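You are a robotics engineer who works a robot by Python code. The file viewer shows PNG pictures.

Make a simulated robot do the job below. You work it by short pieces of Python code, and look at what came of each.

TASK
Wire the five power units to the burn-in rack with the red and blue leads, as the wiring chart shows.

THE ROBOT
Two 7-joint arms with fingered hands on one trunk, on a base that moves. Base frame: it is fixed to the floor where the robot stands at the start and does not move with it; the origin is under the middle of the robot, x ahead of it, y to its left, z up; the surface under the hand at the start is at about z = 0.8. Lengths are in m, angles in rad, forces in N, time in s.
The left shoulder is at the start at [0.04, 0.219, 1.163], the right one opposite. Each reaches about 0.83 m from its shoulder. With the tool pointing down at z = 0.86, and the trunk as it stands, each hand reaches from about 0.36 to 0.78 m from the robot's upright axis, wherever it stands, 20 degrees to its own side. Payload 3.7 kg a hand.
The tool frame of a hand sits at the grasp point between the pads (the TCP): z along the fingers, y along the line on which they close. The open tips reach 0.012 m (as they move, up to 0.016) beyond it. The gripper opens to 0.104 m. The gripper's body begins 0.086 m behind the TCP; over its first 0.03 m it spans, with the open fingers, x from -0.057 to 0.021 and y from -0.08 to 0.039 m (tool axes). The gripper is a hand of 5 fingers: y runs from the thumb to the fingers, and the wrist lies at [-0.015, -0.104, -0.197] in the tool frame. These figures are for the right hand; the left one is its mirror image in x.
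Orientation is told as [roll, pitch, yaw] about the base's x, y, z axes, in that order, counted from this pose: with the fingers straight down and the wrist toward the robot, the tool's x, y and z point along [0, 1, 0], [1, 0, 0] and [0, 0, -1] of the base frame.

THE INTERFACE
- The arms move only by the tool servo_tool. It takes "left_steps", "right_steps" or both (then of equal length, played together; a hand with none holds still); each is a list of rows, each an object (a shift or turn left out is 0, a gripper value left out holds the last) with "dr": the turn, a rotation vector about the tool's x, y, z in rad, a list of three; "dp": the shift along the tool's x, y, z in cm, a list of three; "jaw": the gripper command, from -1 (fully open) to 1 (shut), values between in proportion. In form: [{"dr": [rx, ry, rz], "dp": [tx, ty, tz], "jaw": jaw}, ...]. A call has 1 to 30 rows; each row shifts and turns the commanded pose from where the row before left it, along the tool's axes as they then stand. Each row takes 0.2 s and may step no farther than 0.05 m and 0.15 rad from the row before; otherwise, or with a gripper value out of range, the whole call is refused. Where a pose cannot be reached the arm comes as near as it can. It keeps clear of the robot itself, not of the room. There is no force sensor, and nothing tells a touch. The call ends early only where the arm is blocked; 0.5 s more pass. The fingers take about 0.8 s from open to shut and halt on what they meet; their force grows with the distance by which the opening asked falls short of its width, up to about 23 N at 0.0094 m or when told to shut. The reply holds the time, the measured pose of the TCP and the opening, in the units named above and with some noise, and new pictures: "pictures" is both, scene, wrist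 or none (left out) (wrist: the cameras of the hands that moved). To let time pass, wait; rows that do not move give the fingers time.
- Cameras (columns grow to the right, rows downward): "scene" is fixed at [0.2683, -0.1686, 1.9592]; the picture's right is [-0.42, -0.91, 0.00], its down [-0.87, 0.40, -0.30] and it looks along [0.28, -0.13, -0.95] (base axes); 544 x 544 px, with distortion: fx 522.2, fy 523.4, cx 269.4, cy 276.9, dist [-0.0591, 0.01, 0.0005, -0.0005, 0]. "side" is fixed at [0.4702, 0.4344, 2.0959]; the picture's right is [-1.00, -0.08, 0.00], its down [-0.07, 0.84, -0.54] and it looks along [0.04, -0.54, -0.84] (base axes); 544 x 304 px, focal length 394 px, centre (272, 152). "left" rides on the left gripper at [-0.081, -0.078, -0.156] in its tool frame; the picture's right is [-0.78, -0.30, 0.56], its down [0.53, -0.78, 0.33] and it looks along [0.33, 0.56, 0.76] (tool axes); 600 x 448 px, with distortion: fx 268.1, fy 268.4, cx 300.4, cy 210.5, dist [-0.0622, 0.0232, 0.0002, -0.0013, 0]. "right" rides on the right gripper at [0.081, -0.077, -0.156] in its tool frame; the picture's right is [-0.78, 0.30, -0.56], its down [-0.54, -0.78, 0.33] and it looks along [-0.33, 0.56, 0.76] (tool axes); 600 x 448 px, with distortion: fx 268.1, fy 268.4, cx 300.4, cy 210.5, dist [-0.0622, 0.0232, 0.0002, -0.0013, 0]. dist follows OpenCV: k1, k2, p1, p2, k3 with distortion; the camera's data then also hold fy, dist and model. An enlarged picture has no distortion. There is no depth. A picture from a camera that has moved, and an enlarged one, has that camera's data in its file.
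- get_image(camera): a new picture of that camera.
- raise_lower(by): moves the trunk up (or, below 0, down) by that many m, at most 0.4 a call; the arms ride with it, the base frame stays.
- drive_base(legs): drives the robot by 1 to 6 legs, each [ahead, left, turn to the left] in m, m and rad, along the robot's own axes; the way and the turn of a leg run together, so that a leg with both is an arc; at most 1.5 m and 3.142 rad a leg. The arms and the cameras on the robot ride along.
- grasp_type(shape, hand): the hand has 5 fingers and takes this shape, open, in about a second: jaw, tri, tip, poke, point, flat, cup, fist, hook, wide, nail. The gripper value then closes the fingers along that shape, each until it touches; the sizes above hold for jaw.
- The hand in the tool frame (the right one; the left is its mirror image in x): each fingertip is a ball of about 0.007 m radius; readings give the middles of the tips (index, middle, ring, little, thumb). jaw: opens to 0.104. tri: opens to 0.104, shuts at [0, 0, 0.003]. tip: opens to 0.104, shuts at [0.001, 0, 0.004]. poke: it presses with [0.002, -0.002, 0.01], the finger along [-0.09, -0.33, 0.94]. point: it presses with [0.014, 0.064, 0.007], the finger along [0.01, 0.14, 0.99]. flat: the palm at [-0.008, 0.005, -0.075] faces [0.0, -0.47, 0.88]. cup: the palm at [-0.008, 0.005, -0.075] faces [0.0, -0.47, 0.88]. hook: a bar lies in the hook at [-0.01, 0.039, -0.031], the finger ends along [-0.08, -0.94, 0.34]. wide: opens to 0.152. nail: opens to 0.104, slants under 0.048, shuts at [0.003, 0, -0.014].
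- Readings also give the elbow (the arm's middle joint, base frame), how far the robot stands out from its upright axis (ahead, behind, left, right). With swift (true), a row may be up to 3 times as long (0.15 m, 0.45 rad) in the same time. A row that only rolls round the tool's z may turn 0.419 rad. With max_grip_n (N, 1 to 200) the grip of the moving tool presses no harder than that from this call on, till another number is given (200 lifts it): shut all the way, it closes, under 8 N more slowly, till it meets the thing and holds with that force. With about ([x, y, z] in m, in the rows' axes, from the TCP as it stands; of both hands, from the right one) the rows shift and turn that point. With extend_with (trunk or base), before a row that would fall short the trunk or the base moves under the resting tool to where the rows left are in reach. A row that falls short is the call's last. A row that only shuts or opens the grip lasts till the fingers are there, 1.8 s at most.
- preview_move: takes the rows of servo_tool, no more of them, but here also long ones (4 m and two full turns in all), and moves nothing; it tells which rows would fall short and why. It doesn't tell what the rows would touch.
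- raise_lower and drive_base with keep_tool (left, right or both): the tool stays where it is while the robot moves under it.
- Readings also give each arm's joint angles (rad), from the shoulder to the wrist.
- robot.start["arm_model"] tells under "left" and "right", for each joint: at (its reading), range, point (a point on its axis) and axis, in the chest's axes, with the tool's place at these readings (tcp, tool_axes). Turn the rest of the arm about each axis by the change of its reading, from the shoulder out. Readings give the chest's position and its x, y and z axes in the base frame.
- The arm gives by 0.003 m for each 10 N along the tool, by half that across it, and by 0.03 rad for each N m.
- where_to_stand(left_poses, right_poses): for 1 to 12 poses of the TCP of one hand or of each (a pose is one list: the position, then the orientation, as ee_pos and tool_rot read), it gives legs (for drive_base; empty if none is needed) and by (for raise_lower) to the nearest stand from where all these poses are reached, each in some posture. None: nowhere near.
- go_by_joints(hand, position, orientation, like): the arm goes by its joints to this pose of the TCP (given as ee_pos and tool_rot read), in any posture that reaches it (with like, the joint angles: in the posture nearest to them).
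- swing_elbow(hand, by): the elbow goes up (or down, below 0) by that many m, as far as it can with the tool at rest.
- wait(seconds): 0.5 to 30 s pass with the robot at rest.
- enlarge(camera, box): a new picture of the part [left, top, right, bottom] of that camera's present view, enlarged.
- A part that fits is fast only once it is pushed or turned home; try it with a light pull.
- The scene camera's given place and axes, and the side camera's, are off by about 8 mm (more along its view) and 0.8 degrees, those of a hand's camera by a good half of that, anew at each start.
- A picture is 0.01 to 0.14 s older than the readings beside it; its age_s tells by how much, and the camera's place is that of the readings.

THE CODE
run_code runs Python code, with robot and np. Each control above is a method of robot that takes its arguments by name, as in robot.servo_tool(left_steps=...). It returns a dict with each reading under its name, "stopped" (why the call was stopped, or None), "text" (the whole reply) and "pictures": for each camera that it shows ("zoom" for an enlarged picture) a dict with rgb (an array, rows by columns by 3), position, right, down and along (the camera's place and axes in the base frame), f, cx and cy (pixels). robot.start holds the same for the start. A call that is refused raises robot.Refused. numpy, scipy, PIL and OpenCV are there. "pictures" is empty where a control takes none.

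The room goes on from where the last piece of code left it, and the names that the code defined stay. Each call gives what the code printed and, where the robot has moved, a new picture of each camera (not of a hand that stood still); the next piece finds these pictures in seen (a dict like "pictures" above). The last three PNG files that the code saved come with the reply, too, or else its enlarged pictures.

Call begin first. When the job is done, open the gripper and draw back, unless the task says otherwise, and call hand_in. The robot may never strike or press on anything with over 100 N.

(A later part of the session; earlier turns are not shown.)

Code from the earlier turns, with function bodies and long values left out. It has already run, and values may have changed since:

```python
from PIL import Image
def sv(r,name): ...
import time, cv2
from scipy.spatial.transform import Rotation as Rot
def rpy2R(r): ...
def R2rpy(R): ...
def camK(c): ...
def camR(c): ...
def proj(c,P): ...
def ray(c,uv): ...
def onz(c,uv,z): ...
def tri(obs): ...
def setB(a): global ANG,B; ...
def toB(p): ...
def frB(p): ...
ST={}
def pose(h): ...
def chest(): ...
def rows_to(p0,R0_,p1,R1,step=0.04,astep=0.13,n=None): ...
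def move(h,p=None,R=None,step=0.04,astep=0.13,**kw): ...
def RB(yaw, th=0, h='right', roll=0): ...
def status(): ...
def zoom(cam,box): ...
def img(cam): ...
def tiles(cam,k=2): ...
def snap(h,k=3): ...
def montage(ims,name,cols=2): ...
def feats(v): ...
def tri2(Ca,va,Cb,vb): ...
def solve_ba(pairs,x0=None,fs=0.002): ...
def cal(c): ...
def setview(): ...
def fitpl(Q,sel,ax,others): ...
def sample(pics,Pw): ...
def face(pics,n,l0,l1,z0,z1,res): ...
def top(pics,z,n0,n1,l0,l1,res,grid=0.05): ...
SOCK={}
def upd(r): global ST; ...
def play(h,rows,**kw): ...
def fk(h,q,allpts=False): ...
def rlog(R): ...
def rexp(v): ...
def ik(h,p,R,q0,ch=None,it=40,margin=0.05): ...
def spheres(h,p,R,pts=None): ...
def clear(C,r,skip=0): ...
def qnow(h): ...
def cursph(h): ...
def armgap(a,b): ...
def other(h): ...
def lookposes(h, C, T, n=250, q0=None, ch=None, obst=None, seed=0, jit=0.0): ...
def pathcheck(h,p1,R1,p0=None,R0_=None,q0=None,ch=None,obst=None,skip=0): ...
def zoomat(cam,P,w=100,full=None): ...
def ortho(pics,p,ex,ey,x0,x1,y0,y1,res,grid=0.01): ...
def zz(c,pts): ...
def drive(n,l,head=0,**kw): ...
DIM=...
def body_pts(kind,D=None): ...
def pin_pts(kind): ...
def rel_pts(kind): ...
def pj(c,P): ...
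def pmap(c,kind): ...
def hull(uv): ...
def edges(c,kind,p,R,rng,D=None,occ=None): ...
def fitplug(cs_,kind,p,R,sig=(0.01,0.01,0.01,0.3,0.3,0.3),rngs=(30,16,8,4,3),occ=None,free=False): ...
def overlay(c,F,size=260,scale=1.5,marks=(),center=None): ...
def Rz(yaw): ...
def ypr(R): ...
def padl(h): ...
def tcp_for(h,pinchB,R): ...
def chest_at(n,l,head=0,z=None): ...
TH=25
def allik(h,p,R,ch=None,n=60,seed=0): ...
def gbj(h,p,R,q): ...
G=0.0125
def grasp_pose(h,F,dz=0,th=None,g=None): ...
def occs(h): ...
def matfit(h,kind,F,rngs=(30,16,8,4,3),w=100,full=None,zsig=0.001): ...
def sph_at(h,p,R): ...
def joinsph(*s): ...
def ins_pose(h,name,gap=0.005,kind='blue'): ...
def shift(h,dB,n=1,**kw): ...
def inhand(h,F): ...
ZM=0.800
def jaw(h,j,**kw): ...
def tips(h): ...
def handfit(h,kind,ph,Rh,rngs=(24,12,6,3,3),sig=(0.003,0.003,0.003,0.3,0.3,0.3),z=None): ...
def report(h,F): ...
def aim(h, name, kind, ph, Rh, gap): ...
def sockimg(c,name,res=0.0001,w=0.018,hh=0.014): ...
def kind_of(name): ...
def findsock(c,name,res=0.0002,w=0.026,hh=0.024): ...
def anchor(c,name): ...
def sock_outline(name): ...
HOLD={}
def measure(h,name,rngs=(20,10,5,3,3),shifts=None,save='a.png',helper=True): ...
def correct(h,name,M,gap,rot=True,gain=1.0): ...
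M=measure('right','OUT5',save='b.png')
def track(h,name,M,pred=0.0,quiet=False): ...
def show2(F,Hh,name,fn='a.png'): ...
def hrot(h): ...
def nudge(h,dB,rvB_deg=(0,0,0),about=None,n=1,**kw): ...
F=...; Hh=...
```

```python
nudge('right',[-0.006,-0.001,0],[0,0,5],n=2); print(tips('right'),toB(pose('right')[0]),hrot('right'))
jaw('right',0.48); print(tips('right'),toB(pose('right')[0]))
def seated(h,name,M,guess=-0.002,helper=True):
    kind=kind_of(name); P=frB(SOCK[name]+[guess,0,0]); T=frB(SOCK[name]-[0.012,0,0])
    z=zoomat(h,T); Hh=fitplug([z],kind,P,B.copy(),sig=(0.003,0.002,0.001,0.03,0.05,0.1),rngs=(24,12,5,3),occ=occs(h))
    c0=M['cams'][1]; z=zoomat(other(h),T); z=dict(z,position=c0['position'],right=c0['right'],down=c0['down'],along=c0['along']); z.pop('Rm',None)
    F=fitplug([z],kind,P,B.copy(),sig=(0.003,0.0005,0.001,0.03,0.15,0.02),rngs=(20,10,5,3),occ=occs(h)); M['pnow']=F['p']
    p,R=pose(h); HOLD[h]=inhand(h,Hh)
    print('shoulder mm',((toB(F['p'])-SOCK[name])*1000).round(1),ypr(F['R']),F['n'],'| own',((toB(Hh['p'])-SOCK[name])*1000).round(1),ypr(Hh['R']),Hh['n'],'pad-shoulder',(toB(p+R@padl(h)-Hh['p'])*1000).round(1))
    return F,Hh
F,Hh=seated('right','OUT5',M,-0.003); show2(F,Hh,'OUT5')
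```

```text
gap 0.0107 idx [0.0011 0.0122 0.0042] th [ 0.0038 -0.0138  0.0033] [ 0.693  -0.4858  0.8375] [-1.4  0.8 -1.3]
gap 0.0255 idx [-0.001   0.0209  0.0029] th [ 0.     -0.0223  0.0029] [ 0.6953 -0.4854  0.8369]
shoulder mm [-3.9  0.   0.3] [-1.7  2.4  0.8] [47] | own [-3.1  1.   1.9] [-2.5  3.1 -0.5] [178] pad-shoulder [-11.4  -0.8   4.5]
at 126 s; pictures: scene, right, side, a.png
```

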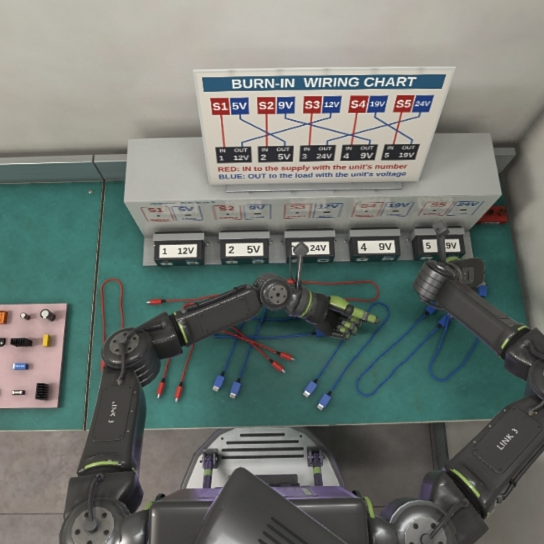

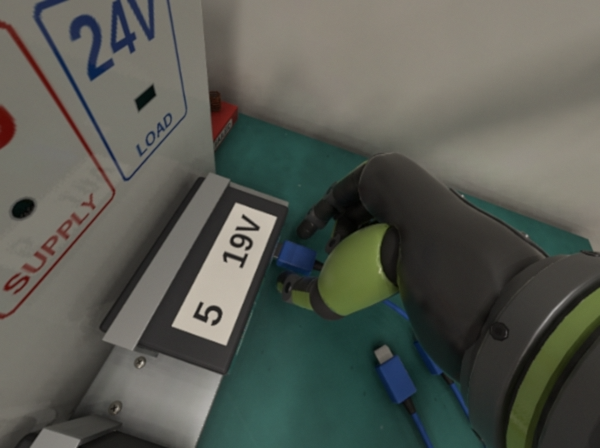

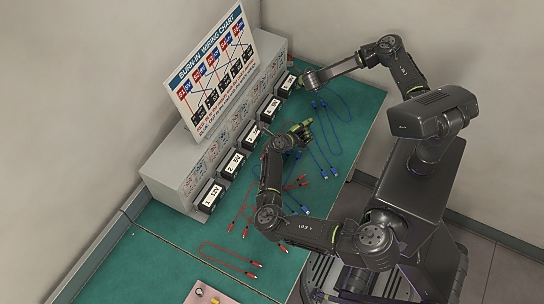

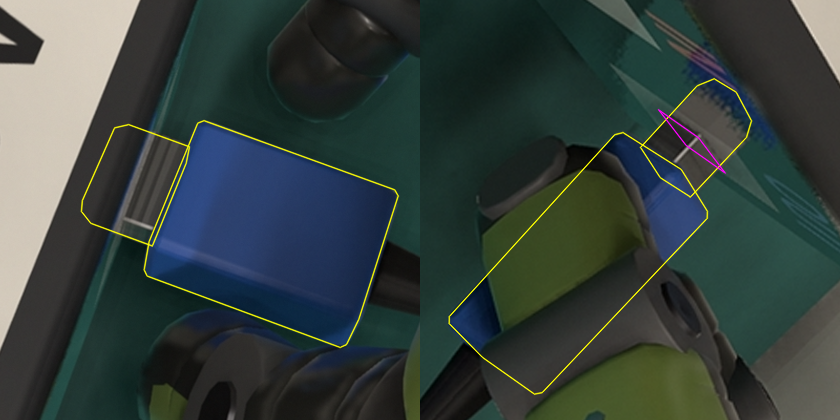

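```python
nudge('right',[-0.003,0.0,-0.006],[1.2,0,1.3],n=2)
jaw('right',1); print(tips('right')); F,Hh=seated('right','OUT5',M,-0.0035)
def wiggle(h,adv,amp=0.001,n=6,yaw=0):
    p,R=pose(h); rows=[]; prev=np.zeros(3); a0=p+R@padl(h); pp,RR=p,R
    for k in range(1,n+2):
        t=min(k/n,1); off=np.array([adv*t,amp*np.cos(2*np.pi*k/n),amp*np.sin(2*np.pi*k/n)]) if k<=n else np.array([adv,0,0])
        Q=rexp([0,0,np.radians(yaw*t)]); p1=a0+frB(off)+Q@(p-a0); rows+=rows_to(pp,RR,p1,Q@R,n=1); pp,RR=p1,Q@R
    return play(h,rows)
for k in range(2):
    wiggle('right',0.003,yaw=-1.5); F,Hh=track('right','OUT5',M,0.001); print('   hand rot',hrot('right'),'plug',ypr(Hh['R']),tips('right'))
show2(F,Hh,'OUT5')
```

```text
gap 0.0089 idx [0.0006 0.0106 0.0053] th [-0.0011 -0.0149  0.0021]
shoulder mm [-4.1 -0.1  0.4] [-0.3  2.   1.5] [53] | own [-4.3  1.   1.5] [-0.2  2.8 -0.2] [114] pad-shoulder [-14.1  -2.1  -0.2]
shoulder mm [-3.5 -0.1 -0. ] ypr [-0.6  0.5  1. ] [50] | slip [-1.4 -1.7  0.9] rot [-1.1 -0.9  0.9] [106] | tcp [ 0.6933 -0.4852  0.8313] gap 0.0085
   hand rot [-0.2  0.7 -1.7] plug [-0.8  1.8 -1.1] gap 0.0085 idx [0.0007 0.0111 0.0042] th [-0.0021 -0.0142  0.0014]
shoulder mm [-3.2 -0.1 -0.4] ypr [-0.7 -0.9  1.1] [52] | slip [-1.3 -0.8  0.8] rot [-0.6 -2.1  2.1] [108] | tcp [ 0.6935 -0.4861  0.8307] gap 0.0091
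   hand rot [ 0.   0.9 -3.2] plug [-1.2  0.8 -0.5] gap 0.0091 idx [0.0007 0.0111 0.0042] th [-0.0021 -0.0142  0.0014]
at 131 s; pictures: scene, right, side, a.png
```

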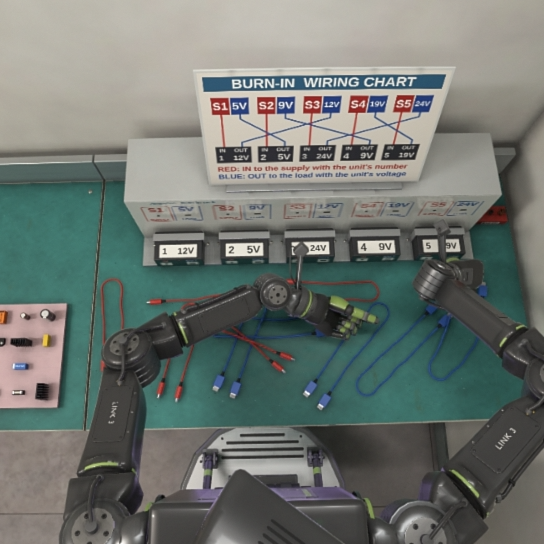

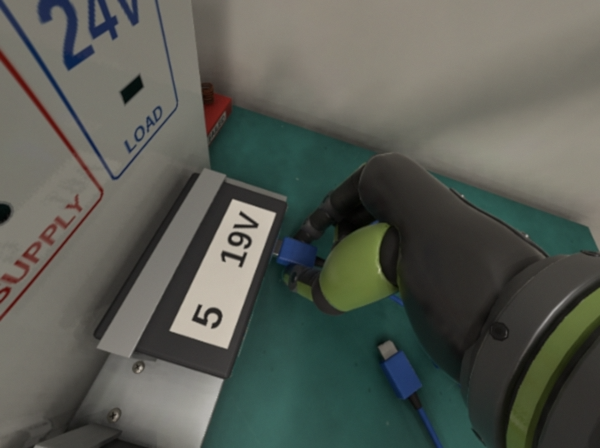

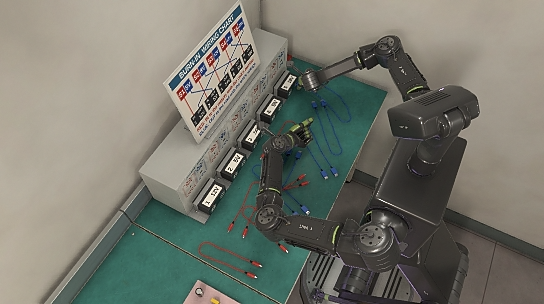

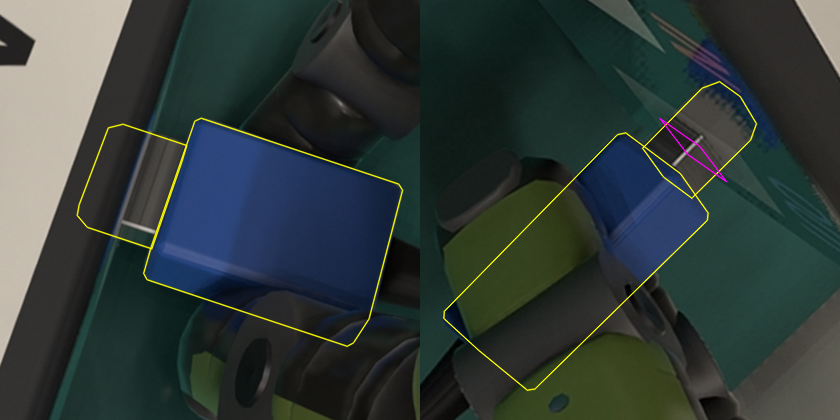

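```python
for k in range(3):
    nudge('right',[0.002,0,0],[0,0,-0.7]); F,Hh=track('right','OUT5',M,0.0005); HOLD['right']=inhand('right',Hh); print('   hand rot',hrot('right'),'plug',ypr(Hh['R']),tips('right'),qnow('right'))
    if toB(F['p'])[0]-SOCK['OUT5'][0]>-0.001: break
show2(F,Hh,'OUT5')
```

```text
shoulder mm [-1.1 -0.  -0. ] ypr [-0.7 -0.9  0.9] [54] | slip [-0.8  0.   0.5] rot [-0.4 -1.9  2.5] [112] | tcp [ 0.6958 -0.487   0.8306] gap 0.0091
   hand rot [-0.   0.9 -3.8] plug [-1.4  1.  -0.3] gap 0.0091 idx [0.0007 0.0111 0.0042] th [-0.0021 -0.0142  0.0014] [ 1.499  0.937 -2.004  1.503 -2.365  1.309 -0.489]
shoulder mm [ 0.5  0.  -0.4] ypr [-1.8 -0.8  1.5] [55] | slip [-0.3 -1.   0.3] rot [-0.8  3.4 -3.7] [95] | tcp [ 0.6964 -0.4857  0.8307] gap 0.0091
   hand rot [-0.1  0.8 -4.1] plug [-5.4  4.3 -1.4] gap 0.0091 idx [0.0007 0.0111 0.0042] th [-0.0006 -0.0143  0.002 ] [ 1.497  0.929 -2.002  1.494 -2.36   1.314 -0.483]
at 132 s; pictures: scene, right, side, a.png
```

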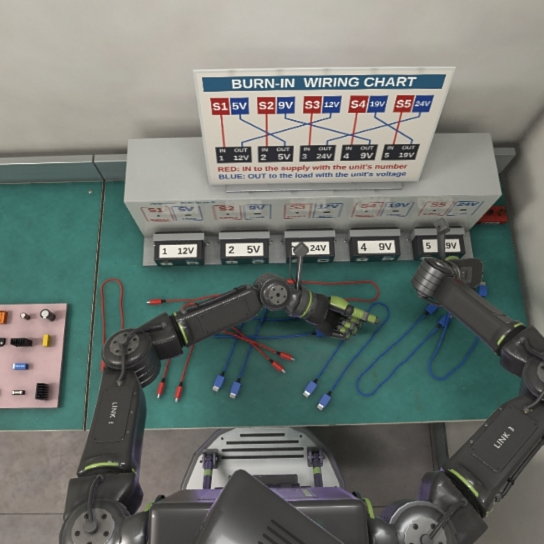

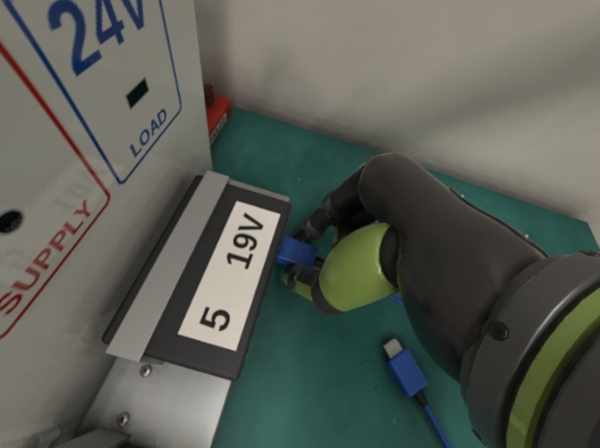

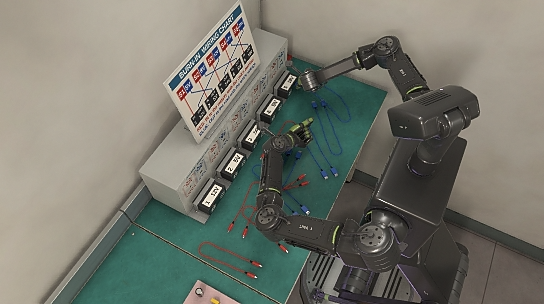

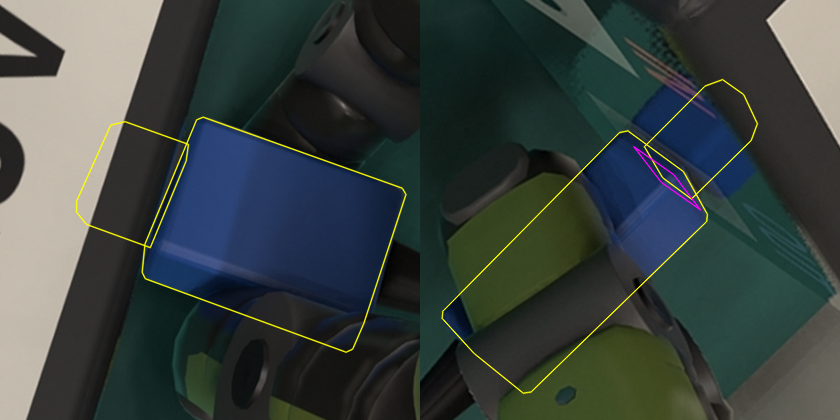

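```python
nudge('right',[0.001,0,0],[0,0,1]); F,Hh=track('right','OUT5',M,0)
for k in range(3):
    nudge('right',[-0.003,0,0],[0,0,1]); F,Hh=track('right','OUT5',M,0); print('   ',tips('right'))
jaw('right',0.45); print(toB(pose('right')[0]))
F,Hh=seated('right','OUT5',M,0); show2(F,Hh,'OUT5')
```

```text
shoulder mm [ 0.5  0.1 -0.3] ypr [-1.4 -1.1  1.5] [55] | slip [-0.3 -0.   0.1] rot [-0.2  1.   0.3] [94] | tcp [ 0.6966 -0.4859  0.8306] gap 0.0091
shoulder mm [ 0.4  0.1 -0.2] ypr [-0.9 -0.5  1.7] [48] | slip [ 1.7 -1.5  0.1] rot [-0.6  2.5 -1.2] [91] | tcp [ 0.6954 -0.4846  0.8303] gap 0.0091
    gap 0.0091 idx [0.0007 0.0111 0.0042] th [-0.0001 -0.015   0.0017]
shoulder mm [-0.3  0.1  0.2] ypr [-0.9 -0.2  1.8] [47] | slip [-0.2 -0.9  0.4] rot [ 0.8  4.1 -3.3] [95] | tcp [ 0.6951 -0.4861  0.8301] gap 0.0091
    gap 0.0091 idx [0.0007 0.0111 0.0042] th [ 0.0009 -0.0147  0.0033]
shoulder mm [-0.8  0.1  0.7] ypr [-1.6  2.8  2.3] [52] | slip [ 3.  -1.4  0.8] rot [-1.1  1.2 -2. ] [111] | tcp [ 0.6941 -0.4854  0.8305] gap 0.0091
    gap 0.0091 idx [0.0007 0.0111 0.0042] th [ 0.0022 -0.0151  0.0026]
[ 0.693  -0.4852  0.8305]
shoulder mm [-0.3 -0.1  0.2] [-1.7  2.2  1.6] [53] | own [ 0.5 -0.   1.8] [-2.7  2.7 -0.7] [199] pad-shoulder [-17.4   0.5  -1.8]
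at 137 s; pictures: scene, right, side, a.png
```

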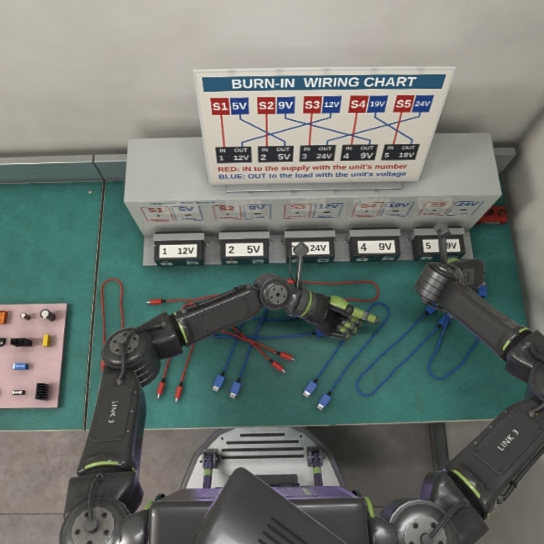

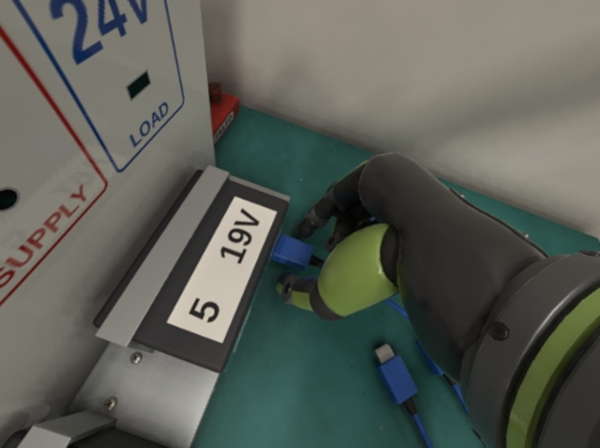

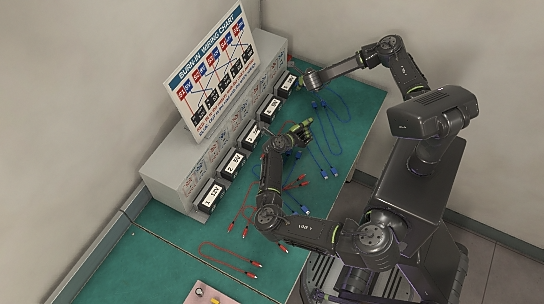

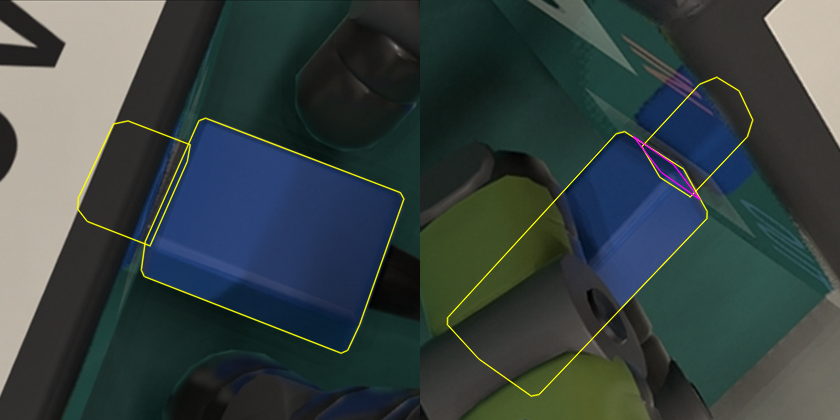

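```python
nudge('right',[0.001,-0.0005,0.0005]); jaw('right',1); nudge('right',[0.005,0,0],n=2); F,Hh=track('right','OUT5',M,0.0005)
nudge('right',[-0.002,0,0]); F,Hh=track('right','OUT5',M,0)
jaw('right',0.45); F,Hh=seated('right','OUT5',M,0)
upd(robot.wait(seconds=2)); F,Hh=seated('right','OUT5',M,0); show2(F,Hh,'OUT5')
nudge('right',[-0.012,0,0.03],n=3); nudge('right',[-0.04,0.02,0.07],n=3); status()
```

```text
shoulder mm [-0.2 -0.   0. ] ypr [ 1.3  2.1 -0.5] [48] | slip [-2.5  1.3 -0.8] rot [-0.1  7.3  2.3] [103] | tcp [ 0.6961 -0.4878  0.831 ] gap 0.0106
shoulder mm [-0.3 -0.1  0.3] ypr [ 1.4  1.2 -0.3] [50] | slip [-2.   1.6 -0.9] rot [-0.3  5.   2.4] [98] | tcp [ 0.6958 -0.488   0.8305] gap 0.0105
shoulder mm [-0.7 -0.   0.2] [ 1.   0.4 -0.1] [50] | own [-0.3 -0.7  2.6] [ 1.4  2.  -1. ] [199] pad-shoulder [-12.9   0.8  -1.9]
shoulder mm [-0.5  0.   0.2] [ 1.   0.4 -0.2] [50] | own [-0.3 -0.6  2.7] [ 1.4  1.8 -1. ] [206] pad-shoulder [-13.    0.6  -2.2]
left B [ 0.552  -0.2714  0.9105] z [-0.34 -0.92  0.18] x [-0.94  0.32 -0.12] gap 0.0074 tip elb [0.463 0.195 1.019] q [ 1.08  0.09 -1.47  1.24  2.09 -0.74  1.8 ]
right B [ 0.6458 -0.4666  0.9313] z [ 0.41 -0.01 -0.91] x [ 0.91 -0.01  0.41] gap 0.0306 tip elb [ 0.327 -0.533  1.179] q [ 1.7   1.15 -1.93  1.89 -2.33  1.56 -0.58]
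base B [ 0.1461 -0.0325] head -0.3 chest z 1.1662 t 145.6
at 146 s; pictures: scene, right, side, a.png
```

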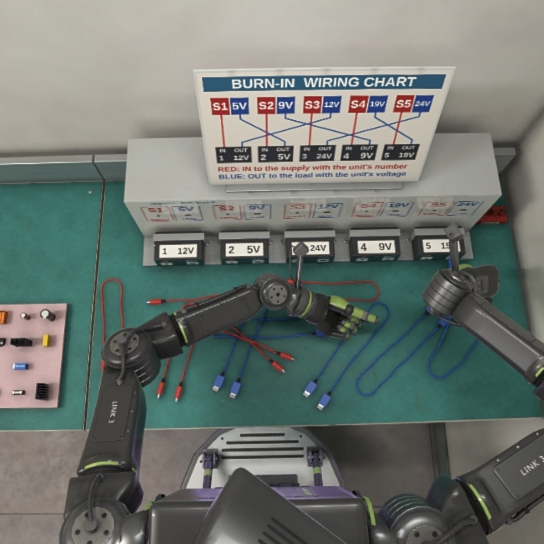

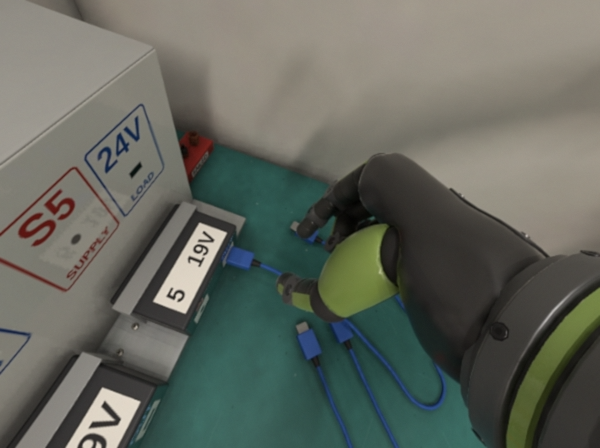

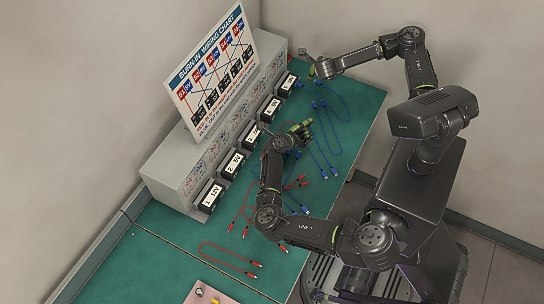

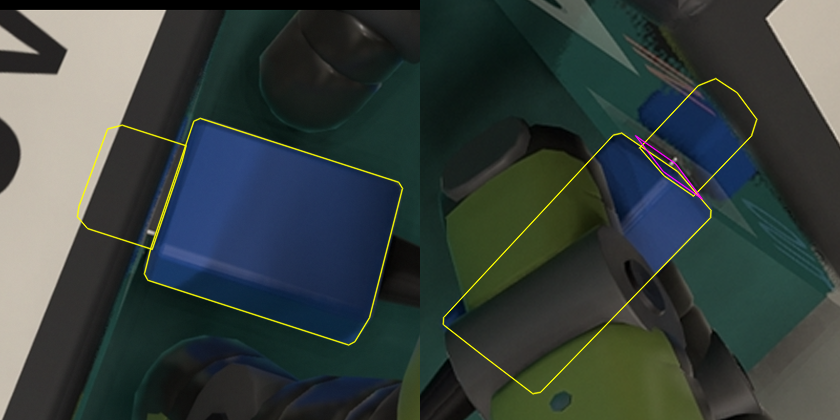

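```python
def refpt(name):
    s=SOCK[name]
    if name[0] in 'IO' : return frB([0.733,s[1]+(0.012 if name[0]=='O' else -0.005),0.853])
    return frB([s[0],s[1],s[2]+0.027])
def withpose(z,c0):
    z=dict(z,position=c0['position'],right=c0['right'],down=c0['down'],along=c0['along']); z.pop('Rm',None); return z
def setref(h,name,M):
    M['ref']=withpose(zoomat(other(h),refpt(name)),M['cams'][1])
def drifted(h,name,M,full=None):
    c0=M['cams'][1]; a=M['ref']; P=refpt(name); b=withpose(zoomat(other(h),P,full=full),c0)
    def patch(c,r):
        u,v=pj(c,P)[0]; s=1608/c['f']; Mx=np.array([[s,0,r-s*u],[0,s,r-s*v]])
        return cv2.warpAffine(cv2.cvtColor(c['rgb'],cv2.COLOR_RGB2GRAY).astype(np.float32),Mx,(2*r+1,2*r+1),flags=cv2.INTER_CUBIC,borderMode=cv2.BORDER_REPLICATE)
    m=cv2.matchTemplate(patch(b,80),patch(a,55),cv2.TM_CCOEFF_NORMED); v,u=np.unravel_index(m.argmax(),m.shape)
    if m.max()<0.8 or min(u,v)==0 or max(u,v)==50: print('   (ref lost %.2f)'%m.max()); return c0
    du=u-25+0.5*(m[v,u-1]-m[v,u+1])/(m[v,u-1]-2*m[v,u]+m[v,u+1]); dv=v-25+0.5*(m[v-1,u]-m[v+1,u])/(m[v-1,u]-2*m[v,u]+m[v+1,u])
    Z=(P-c0['position'])@c0['along']
    return dict(c0,position=c0['position']-(du*c0['right']+dv*c0['down'])*Z/1608)
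def sidefit(h,name,M,P,R):
    kind=kind_of(name); full=img(other(h)); c0=drifted(h,name,M,full)
    z=withpose(zoomat(other(h),frB(SOCK[name]-[0.012,0,0]),full=full),c0)
    F=fitplug([z],kind,P,R,sig=(0.003,0.0005,0.002,0.03,0.15,0.02),rngs=(20,10,5,3),occ=[(q+M['d0'],r) for q,r in occs(h)])
    M['pnow']=F['p']; F['sh']=(toB(F['p'])-SOCK[name])*1000; F['drift']=toB(c0['position']-M['cams'][1]['position'])*1000
    return F
def track(h,name,M,pred=0.0,own=True):
    kind=kind_of(name); F=sidefit(h,name,M,M.get('pnow',M['p'])+frB([pred,0,0]),B.copy() if kind=='blue' else M['R']); Hh=None; s=''
    if own:
        ph,Rh=HOLD[h]; Hh=handfit(h,kind,ph,Rh,rngs=(24,10,5,3),sig=(0.003,0.001,0.0005,0.03,0.03,0.1)); p,R=pose(h)
        HOLD[h]=inhand(h,Hh); s='| own yaw %.1f pad-sh %s %s'%(ypr(Hh['R'])[0],(toB(p+R@padl(h)-Hh['p'])*1000).round(1),Hh['n'])
    print('  sh',F['sh'].round(1),'pitch',ypr(F['R'])[1],F['n'],'drift',F['drift'].round(1),s,'| tcp',(toB(pose(h)[0])*1000).round(1),'gap',ST[h+'_finger_gap'])
    return F,Hh
R=RB(0,TH); p=tcp_for('right',SOCK['OUT5']+[-0.017,0,0],R)
move('right',p+frB([-0.01,0,0.03]),R); move('right',p,R,step=0.01)
setref('right','OUT5',M)
pp,RR=pose('right'); HOLD['right']=(RR.T@(frB(SOCK['OUT5'])-pp),RR.T@B)
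F,Hh=track('right','OUT5',M); g0=Hh['cams'][0]
jaw('right',1); F,Hh=track('right','OUT5',M)
for d in [0.004,0.003,0.002,-0.004]:
    nudge('right',[d,0,0],[0,0,-400*d]); F,Hh=track('right','OUT5',M)
jaw('right',0.45); F,Hh=track('right','OUT5',M); show2(F,Hh,'OUT5')
```

```text
sh [-0.3 -0.   0.2] pitch 0.5 [78] drift [-0.  0. -0.] | own yaw 1.7 pad-sh [-19.7   0.9   1.2] [194] | tcp [ 690.  -485.1  833.1] gap 0.0306
  sh [-0.2 -0.   0.2] pitch -0.0 [70] drift [ 0.1 -0.1  0.1] | own yaw -1.4 pad-sh [-19.9  -0.    1. ] [116] | tcp [ 689.8 -485.7  833. ] gap 0.0105
  sh [-0.3 -0.   0.2] pitch -0.4 [58] drift [-0.3  0.   0.3] | own yaw -0.3 pad-sh [-18.5   1.3   0.3] [92] | tcp [ 693.3 -486.   830.8] gap 0.0094
  sh [-0.2 -0.1  0. ] pitch -2.1 [63] drift [-0.6  0.2  0.5] | own yaw 1.6 pad-sh [-16.8   0.3  -0.8] [99] | tcp [ 693.5 -486.4  830.1] gap 0.0094
  sh [-0.2 -0.1 -0. ] pitch -2.8 [60] drift [-0.9  0.2  0.8] | own yaw 1.8 pad-sh [-15.6  -1.1  -0.9] [121] | tcp [ 693.8 -486.8  830.4] gap 0.0094
  sh [-0.1 -0.1  0.1] pitch -1.8 [67] drift [-0.  -0.   0.1] | own yaw 1.6 pad-sh [-18.6  -1.2  -0.9] [130] | tcp [ 692.4 -486.3  830.2] gap 0.0094
  sh [-0.  -0.1  0.1] pitch -2.3 [51] drift [ 0.6 -0.4 -0.1] | own yaw -0.1 pad-sh [-16.3  -0.1  -1.3] [168] | tcp [ 695.8 -486.3  830.3] gap 0.0299
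at 153 s; pictures: scene, right, side, a.png
```

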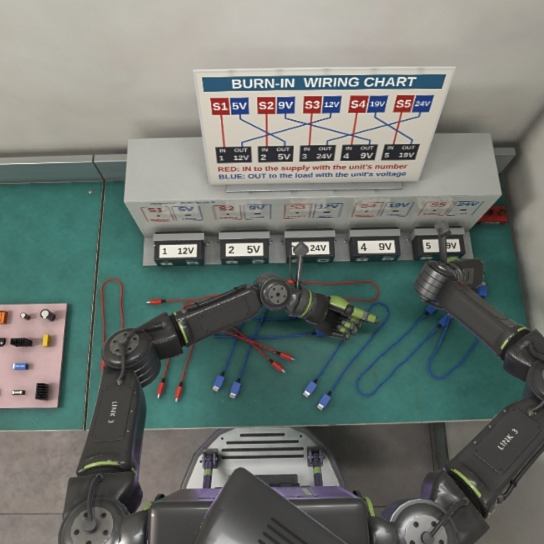

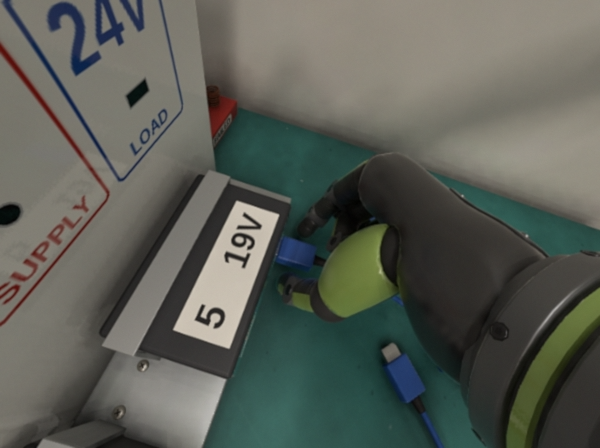

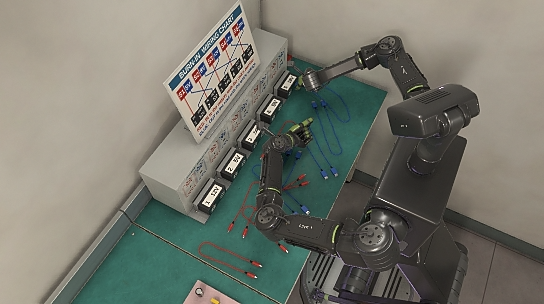

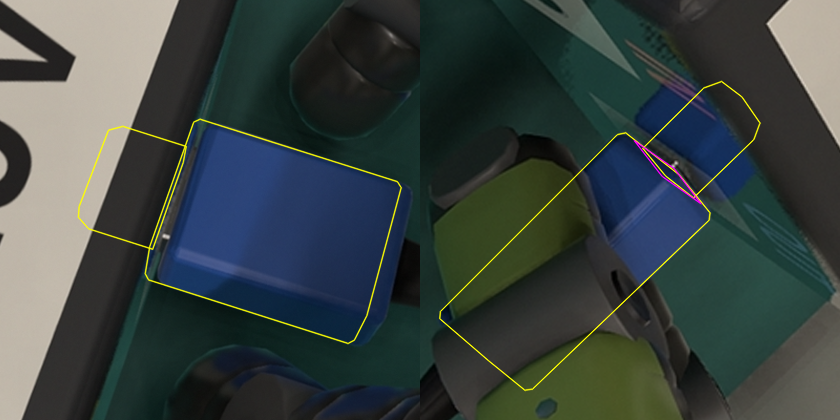

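```python
HELP_R=pose('left')[1].copy(); HELP_OFF=toB(pose('left')[0])-SOCK['OUT5']; print(HELP_OFF)
nudge('right',[-0.012,0,0.03],n=3); nudge('right',[-0.05,0.02,0.09],n=3)
def grasp_pose(h,F,dz=0,th=None,g=None):
    yaw=ypr(F['R'])[0]; R=RB(yaw,TH if th is None else th,h); pin=toB(F['p']-(G if g is None else g)*F['R'][:,0]); pin[2]=ZM+0.0078+dz
    return tcp_for(h,pin,R),R
def coarse(c,kind,cen,yaw,rad=0.035):
    res=0.0005; im=top([c],ZM+DIM[kind]['t'],cen[0]-rad,cen[0]+rad,cen[1]+rad,cen[1]-rad,res,0).astype(np.float32)
    m=(im[...,2]-np.maximum(im[...,1],im[...,0])) if kind=='blue' else (im[...,0]-np.maximum(im[...,1],im[...,2]))
    m=cv2.morphologyEx((m>(22 if kind=='blue' else 35)).astype(np.uint8),cv2.MORPH_OPEN,cv2.getStructuringElement(cv2.MORPH_ELLIPSE,(15,15)))
    n,lab,st,ce=cv2.connectedComponentsWithStats(m)
    if n<2: raise RuntimeError('no plug seen')
    k=1+np.argmin(np.linalg.norm(ce[1:]-rad/res,axis=1)); v,u=np.where(lab==k); X=np.c_[cen[0]+rad-v*res,cen[1]+rad-u*res]
    w,V=np.linalg.eigh(np.cov(X.T)); d=V[:,1]
    if d@[np.cos(np.radians(yaw)),np.sin(np.radians(yaw))]<0: d=-d
    mu=X.mean(0); return {'p':frB([*(mu+d*DIM[kind]['L']/2),ZM+DIM[kind]['t']]),'R':Rz(np.degrees(np.arctan2(d[1],d[0]))),'kind':kind}
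def locate(kind,cen,yaw,cam='scene'):
    z=zoomat(cam,frB([*cen,0.805]),91 if cam in('scene','side') else 130); F=coarse(z,kind,cen,yaw)
    F=fitplug([z],kind,F['p'],F['R'],sig=(0.004,0.004,0.0003,0.02,0.02,0.3),rngs=(8,4,3)); print('located',toB(F['p']),ypr(F['R']),F['n'],F['med']); return F
def overview(fn='a.png',l0=0.40,l1=-0.66,res=0.0009):
    ts=[zoom('scene',[x,y,x+190,y+190]) for x,y in[(60,235),(210,235),(354,235),(60,150),(210,150),(354,150)]][::-1]
    Image.fromarray(top(ts,0.805,0.34,0.80,l0,l1,res)).save(fn)
class Halt(Exception): pass
def must(r):
    if r['odd']: raise Halt('move fell short or stopped')
    return r
def safemove(h,p,R=None,minc=0.015,ming=0.02,skip=2,**kw):
    R=pose(h)[1] if R is None else R; c,g,e,q=pathcheck(h,np.array(p),R,skip=skip)
    if c[0]<minc or g<ming: raise Halt('path: clear %s armgap %.3f ik %.4f'%(c,g,e))
    if e>0.002:
        t=robot.preview_move(**{h+'_steps':rows_to(*pose(h),np.array(p),R)[:30]})['text']
        if not t.startswith('every row'): raise Halt('reach: '+t[:500])
    return must(move(h,p,R,**kw))
OPEN={'blue':0.5,'red':0.6}
def pick(h,F,th=None,g=None,force=12,lift=0.025,hover=0.05):
    kind=F['kind']; jaw(h,OPEN[kind])
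    safemove(h,*grasp_pose(h,F,hover,th,g)); F=matfit(h,kind,F,rngs=(24,12,6,3))
    safemove(h,*grasp_pose(h,F,0.014,th,g),minc=0.005); F=matfit(h,kind,F,rngs=(16,8,4,3))
    if F['n'][0]<60 or F['med'][0]>0.6: Image.fromarray(overlay(F['cams'][0],F,400,1.2)).save('a.png'); raise Halt('poor fit')
    must(move(h,*grasp_pose(h,F,0,th,g),step=0.005))
    p,R=pose(h); H0=handfit(h,kind,R.T@(F['p']-p),R.T@F['R'],sig=(0.003,0.003,0.001,0.02,0.02,0.1)); HOLD[h]=inhand(h,H0)
    print('pad-shoulder in plug axes',((p+R@padl(h)-H0['p'])@H0['R']*1000).round(1),'pad z',toB(p+R@padl(h))[2].round(4))
    jaw(h,1,max_grip_n=force); must(shift(h,[0,0,lift],n=4))
    H=handfit(h,kind,*HOLD[h],sig=(0.002,0.002,0.001,0.03,0.05,0.15)); HOLD[h]=inhand(h,H); report(h,H)
    montage([overlay(H0['cams'][0],H0,400,1.0),overlay(H['cams'][0],H,400,1.0)],'a.png'); return H
move('left',frB([0.52,0.05,1.02]),HELP_R); overview(); status()
```

```text
[-0.1598  0.2136  0.0841]
left B [0.5158 0.0512 1.0186] z [-0.34 -0.92  0.18] x [-0.94  0.32 -0.12] gap 0.0074 tip elb [0.345 0.454 1.093] q [ 1.11  1.06 -1.24  1.87  2.39 -1.11  1.68]
right B [ 0.6345 -0.4644  0.9507] z [ 0.42 -0.01 -0.91] x [ 0.91 -0.03  0.42] gap 0.0286 tip elb [ 0.314 -0.537  1.176] q [ 1.71  1.19 -1.87  1.94 -2.31  1.62 -0.6 ]
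base B [ 0.1461 -0.0324] head -0.3 chest z 1.1608 t 157.4
at 157 s; pictures: scene, right, left, side, a.png
```

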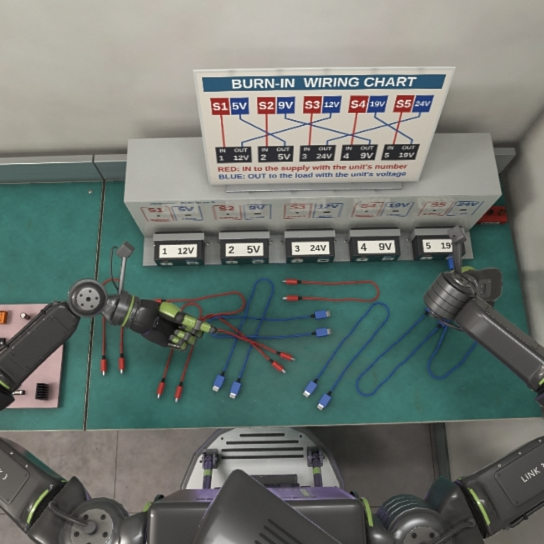

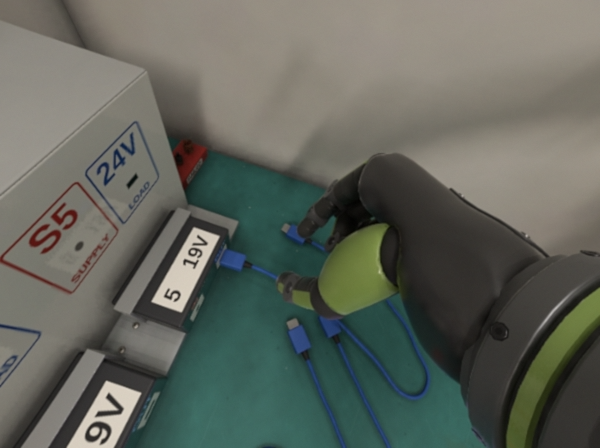

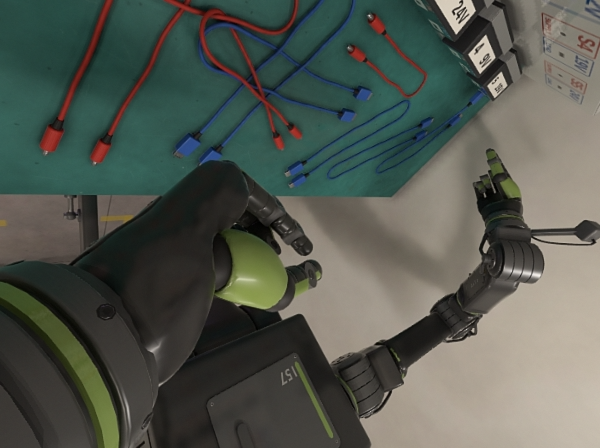

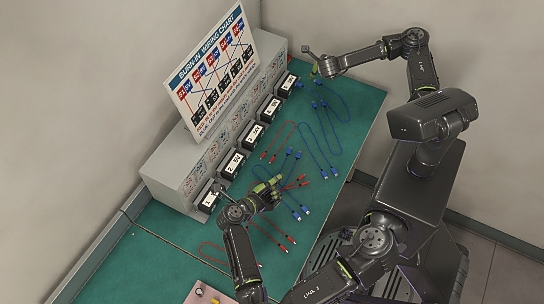

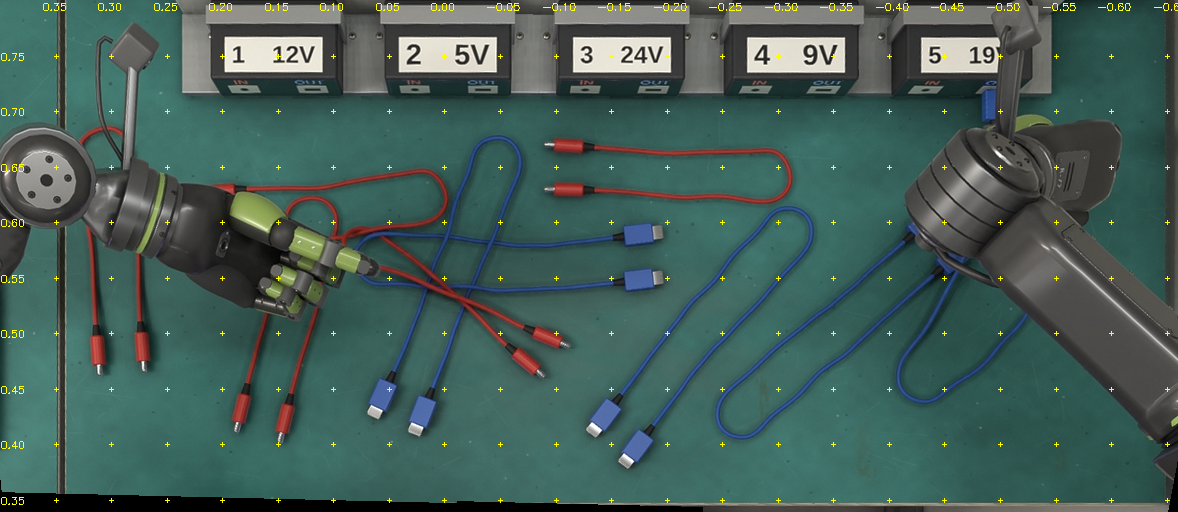

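```python
safemove('right',frB([0.56,-0.50,0.93]),RB(-30,TH))
z=zoomat('right',frB([0.58,-0.46,0.805]),200)
Image.fromarray(top([z],0.806,0.50,0.68,-0.36,-0.58,0.0003,0.02)).save('a.png'); status()
```

```text
left B [0.5163 0.0516 1.02  ] z [-0.34 -0.92  0.18] x [-0.94  0.32 -0.12] gap 0.0074 tip elb [0.34  0.454 1.096] q [ 1.1   1.05 -1.24  1.87  2.39 -1.11  1.67]
right B [ 0.5599 -0.5009  0.9293] z [ 0.36 -0.21 -0.91] x [ 0.78 -0.46  0.42] gap 0.0286 tip elb [ 0.304 -0.542  1.168] q [ 1.62  1.22 -1.85  1.97 -2.19  1.88 -0.17]
base B [ 0.1461 -0.0325] head -0.3 chest z 1.1678 t 159.4
at 159 s; pictures: scene, right, side, a.png
```

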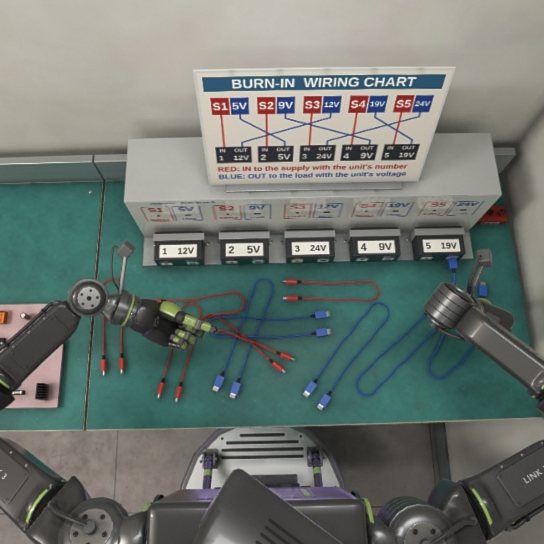

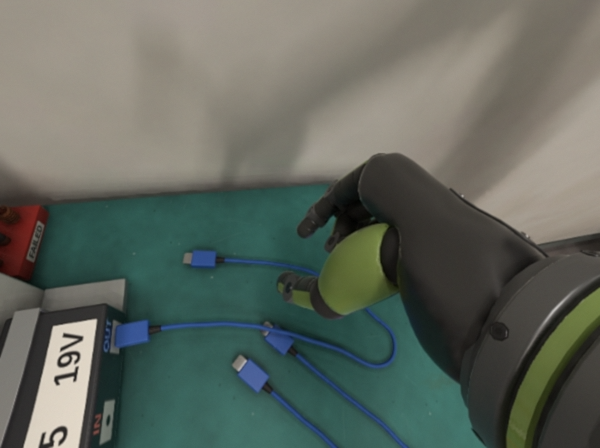

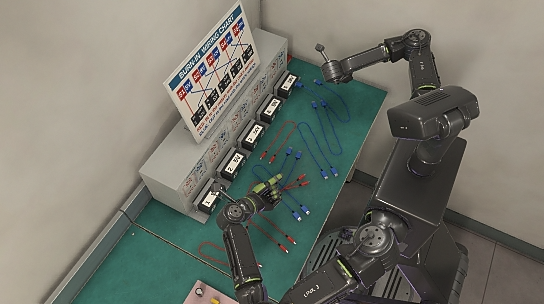

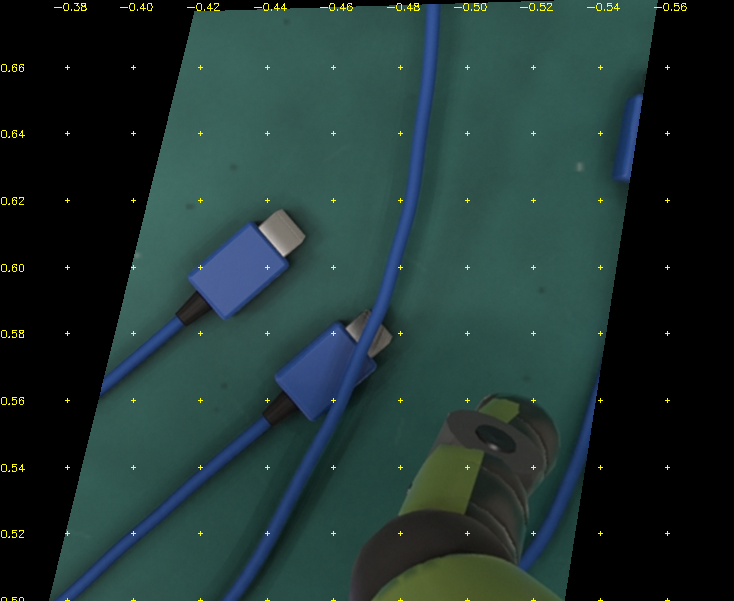

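```python
F=locate('blue',[0.599,-0.431],-47,'right')
H=pick('right',F); status()
```

```text
located [ 0.6073 -0.4409  0.805 ] [-49.1   0.9  -0.2] [123] [0.51]
mat fit [ 0.6068 -0.4421  0.8047] [-49.4   0.3  -0.5] [113] [0.11]
mat fit [ 0.6084 -0.4422  0.8054] [-49.4   0.7  -0.5] [126] [0.17]
pad-shoulder in plug axes [-10.8   0.9   3.9] pad z 0.8099
plug [ 0.6077 -0.4409  0.8297] ypr [-48.5   0.6  -2.1] n [100] [0.25] idx in plug [-11.1 -13.8   1.9] thumb [-12.5  14.5   4.8] gap 0.017
left B [0.5161 0.0527 1.0192] z [-0.34 -0.92  0.18] x [-0.94  0.32 -0.12] gap 0.0074 tip elb [0.341 0.455 1.092] q [ 1.11  1.06 -1.24  1.87  2.39 -1.11  1.68]
right B [ 0.598  -0.4313  0.8359] z [ 0.28 -0.32 -0.91] x [ 0.59 -0.69  0.42] gap 0.017 tip elb [ 0.412 -0.462  1.14 ] q [ 1.49  0.79 -1.96  1.56 -1.93  1.83  0.27]
base B [ 0.1461 -0.0325] head -0.3 chest z 1.1646 t 165.0
at 165 s; pictures: scene, right, side, a.png
```

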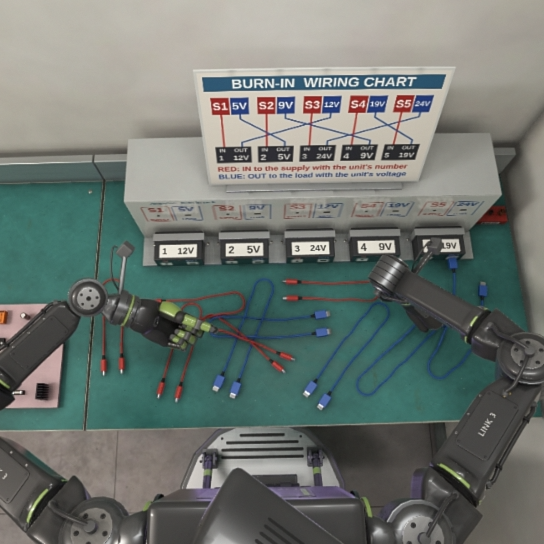

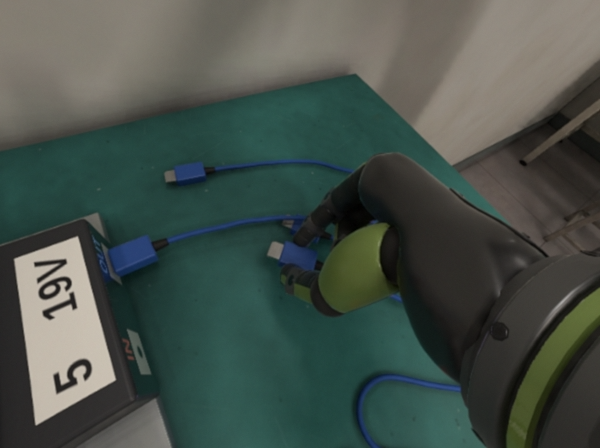

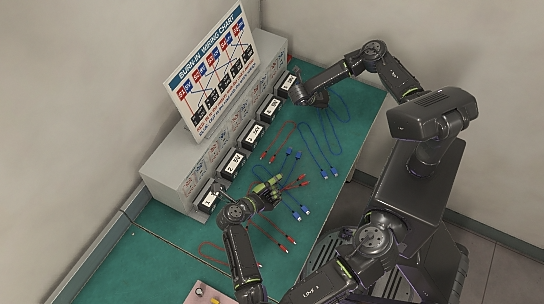

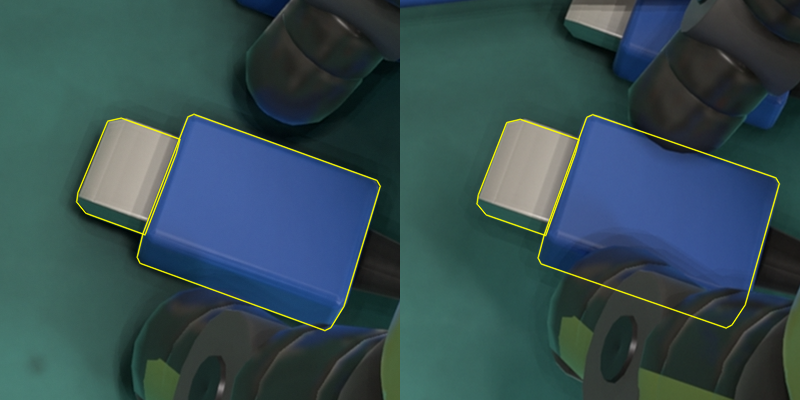

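```python
def level_hold(h,kind):
    # the single view tells roll badly: take the plug as it lay on the mat
    ph,Rh=HOLD[h]; R0_=RB(0,TH,h); y,pt,ro=ypr(R0_@Rh)
    HOLD[h]=(ph,R0_.T@B@Rot.from_euler('ZYX',np.radians([y,pt,0])).as_matrix())
def goins(h,name,via=(),back=0.035,up=0.02,gap=0.009):
    kind=kind_of(name); level_hold(h,kind)
    for pv,Rv in via: safemove(h,pv,Rv,step=0.025,astep=0.1)
    p,R=aim(h,name,kind,*HOLD[h],gap)
    safemove(h,p+frB([-back,0,up]),R,step=0.025,astep=0.1); safemove(h,p,R,step=0.012,minc=0.005)
    H=handfit(h,kind,*HOLD[h],rngs=(24,12,6,3),sig=(0.002,0.002,0.0007,0.02,0.08,0.15)); HOLD[h]=inhand(h,H); report(h,H)
def helper(name,off=(0,0,0),R=None):
    safemove('left',frB(SOCK[name]+HELP_OFF+off),HELP_R if R is None else R,skip=0)
def align(h,name,tol=0.0005,gap=0.003):
    kind=kind_of(name)
    for k in range(7):
        M=measure(h,name,save='a.png')
        if min(c['score'] for c in M['cams'])<0.12 or max(np.linalg.norm(c['shift']) for c in M['cams'])>0.006 or min(M['n'])<20: raise Halt('doubtful measure')
        y,pt,ro=ypr(M['R']); t=M['tip']; okr=abs(y)<1.5 and abs(pt)<1.5 and (kind=='red' or abs(ro)<1.5)
        if okr and np.abs(t[1:]).max()<tol and t[0]>-gap-0.002: break
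        if k==6: print('not converged'); break
        correct(h,name,M,gap+(0.002 if k==0 else 0),rot=not okr,gain=1.0 if k<2 else 0.7)
    setref(h,name,M); return M
goins('right','OUT4'); helper('OUT4'); M=align('right','OUT4')
```

```text
plug [ 0.6938 -0.3352  0.8256] ypr [ 0.1 -1.7 -0.2] n [107] [0.19] idx in plug [-11.2 -15.2   2.9] thumb [-12.5  13.2   5. ] gap 0.017
OUT4 tip off mm [-9.07 -2.01 -4.55] ypr [-3.1 -1.9 -0.1] n [92, 50] [0.31, 0.39] shifts [array([ 0.6,  0.9, -0.3]), array([-0.5,  1. , -2.7])] [0.49, 0.43] ph [ 9.2 -0.3 13.5]
OUT4 tip off mm [-5.7   1.19  0.62] ypr [ 3.1 -0.2 -0.9] n [85, 35] [0.27, 0.36] shifts [array([-0.9,  1.6, -0.8]), array([-0.5,  1. , -2.6])] [0.31, 0.4] ph [ 8.4  0.5 13.1]
OUT4 tip off mm [-3.08 -0.02  1.05] ypr [ 0.2 -0.7  0.6] n [68, 34] [0.43, 0.42] shifts [array([-0.5,  1.4, -0.6]), array([-0.5,  1. , -2.5])] [0.06, 0.4] ph [ 9.2  0.2 12.3]
Traceback (most recent call last):
  File "code44", line 23, in <module>
    goins('right','OUT4'); helper('OUT4'); M=align('right','OUT4')
                                             ~~~~~^^^^^^^^^^^^^^^^
  File "code44", line 17, in align
    if min(c['score'] for c in M['cams'])<0.12 or max(np.linalg.norm(c['shift']) for c in M['cams'])>0.006 or min(M['n'])<20: raise Halt('doubtful measure')
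                                                                                                                              ^^^^^^^^^^^^^^^^^^^^^^^^^^^^^^
Halt: doubtful measure
at 174 s; pictures: scene, right, left, side, a.png
```

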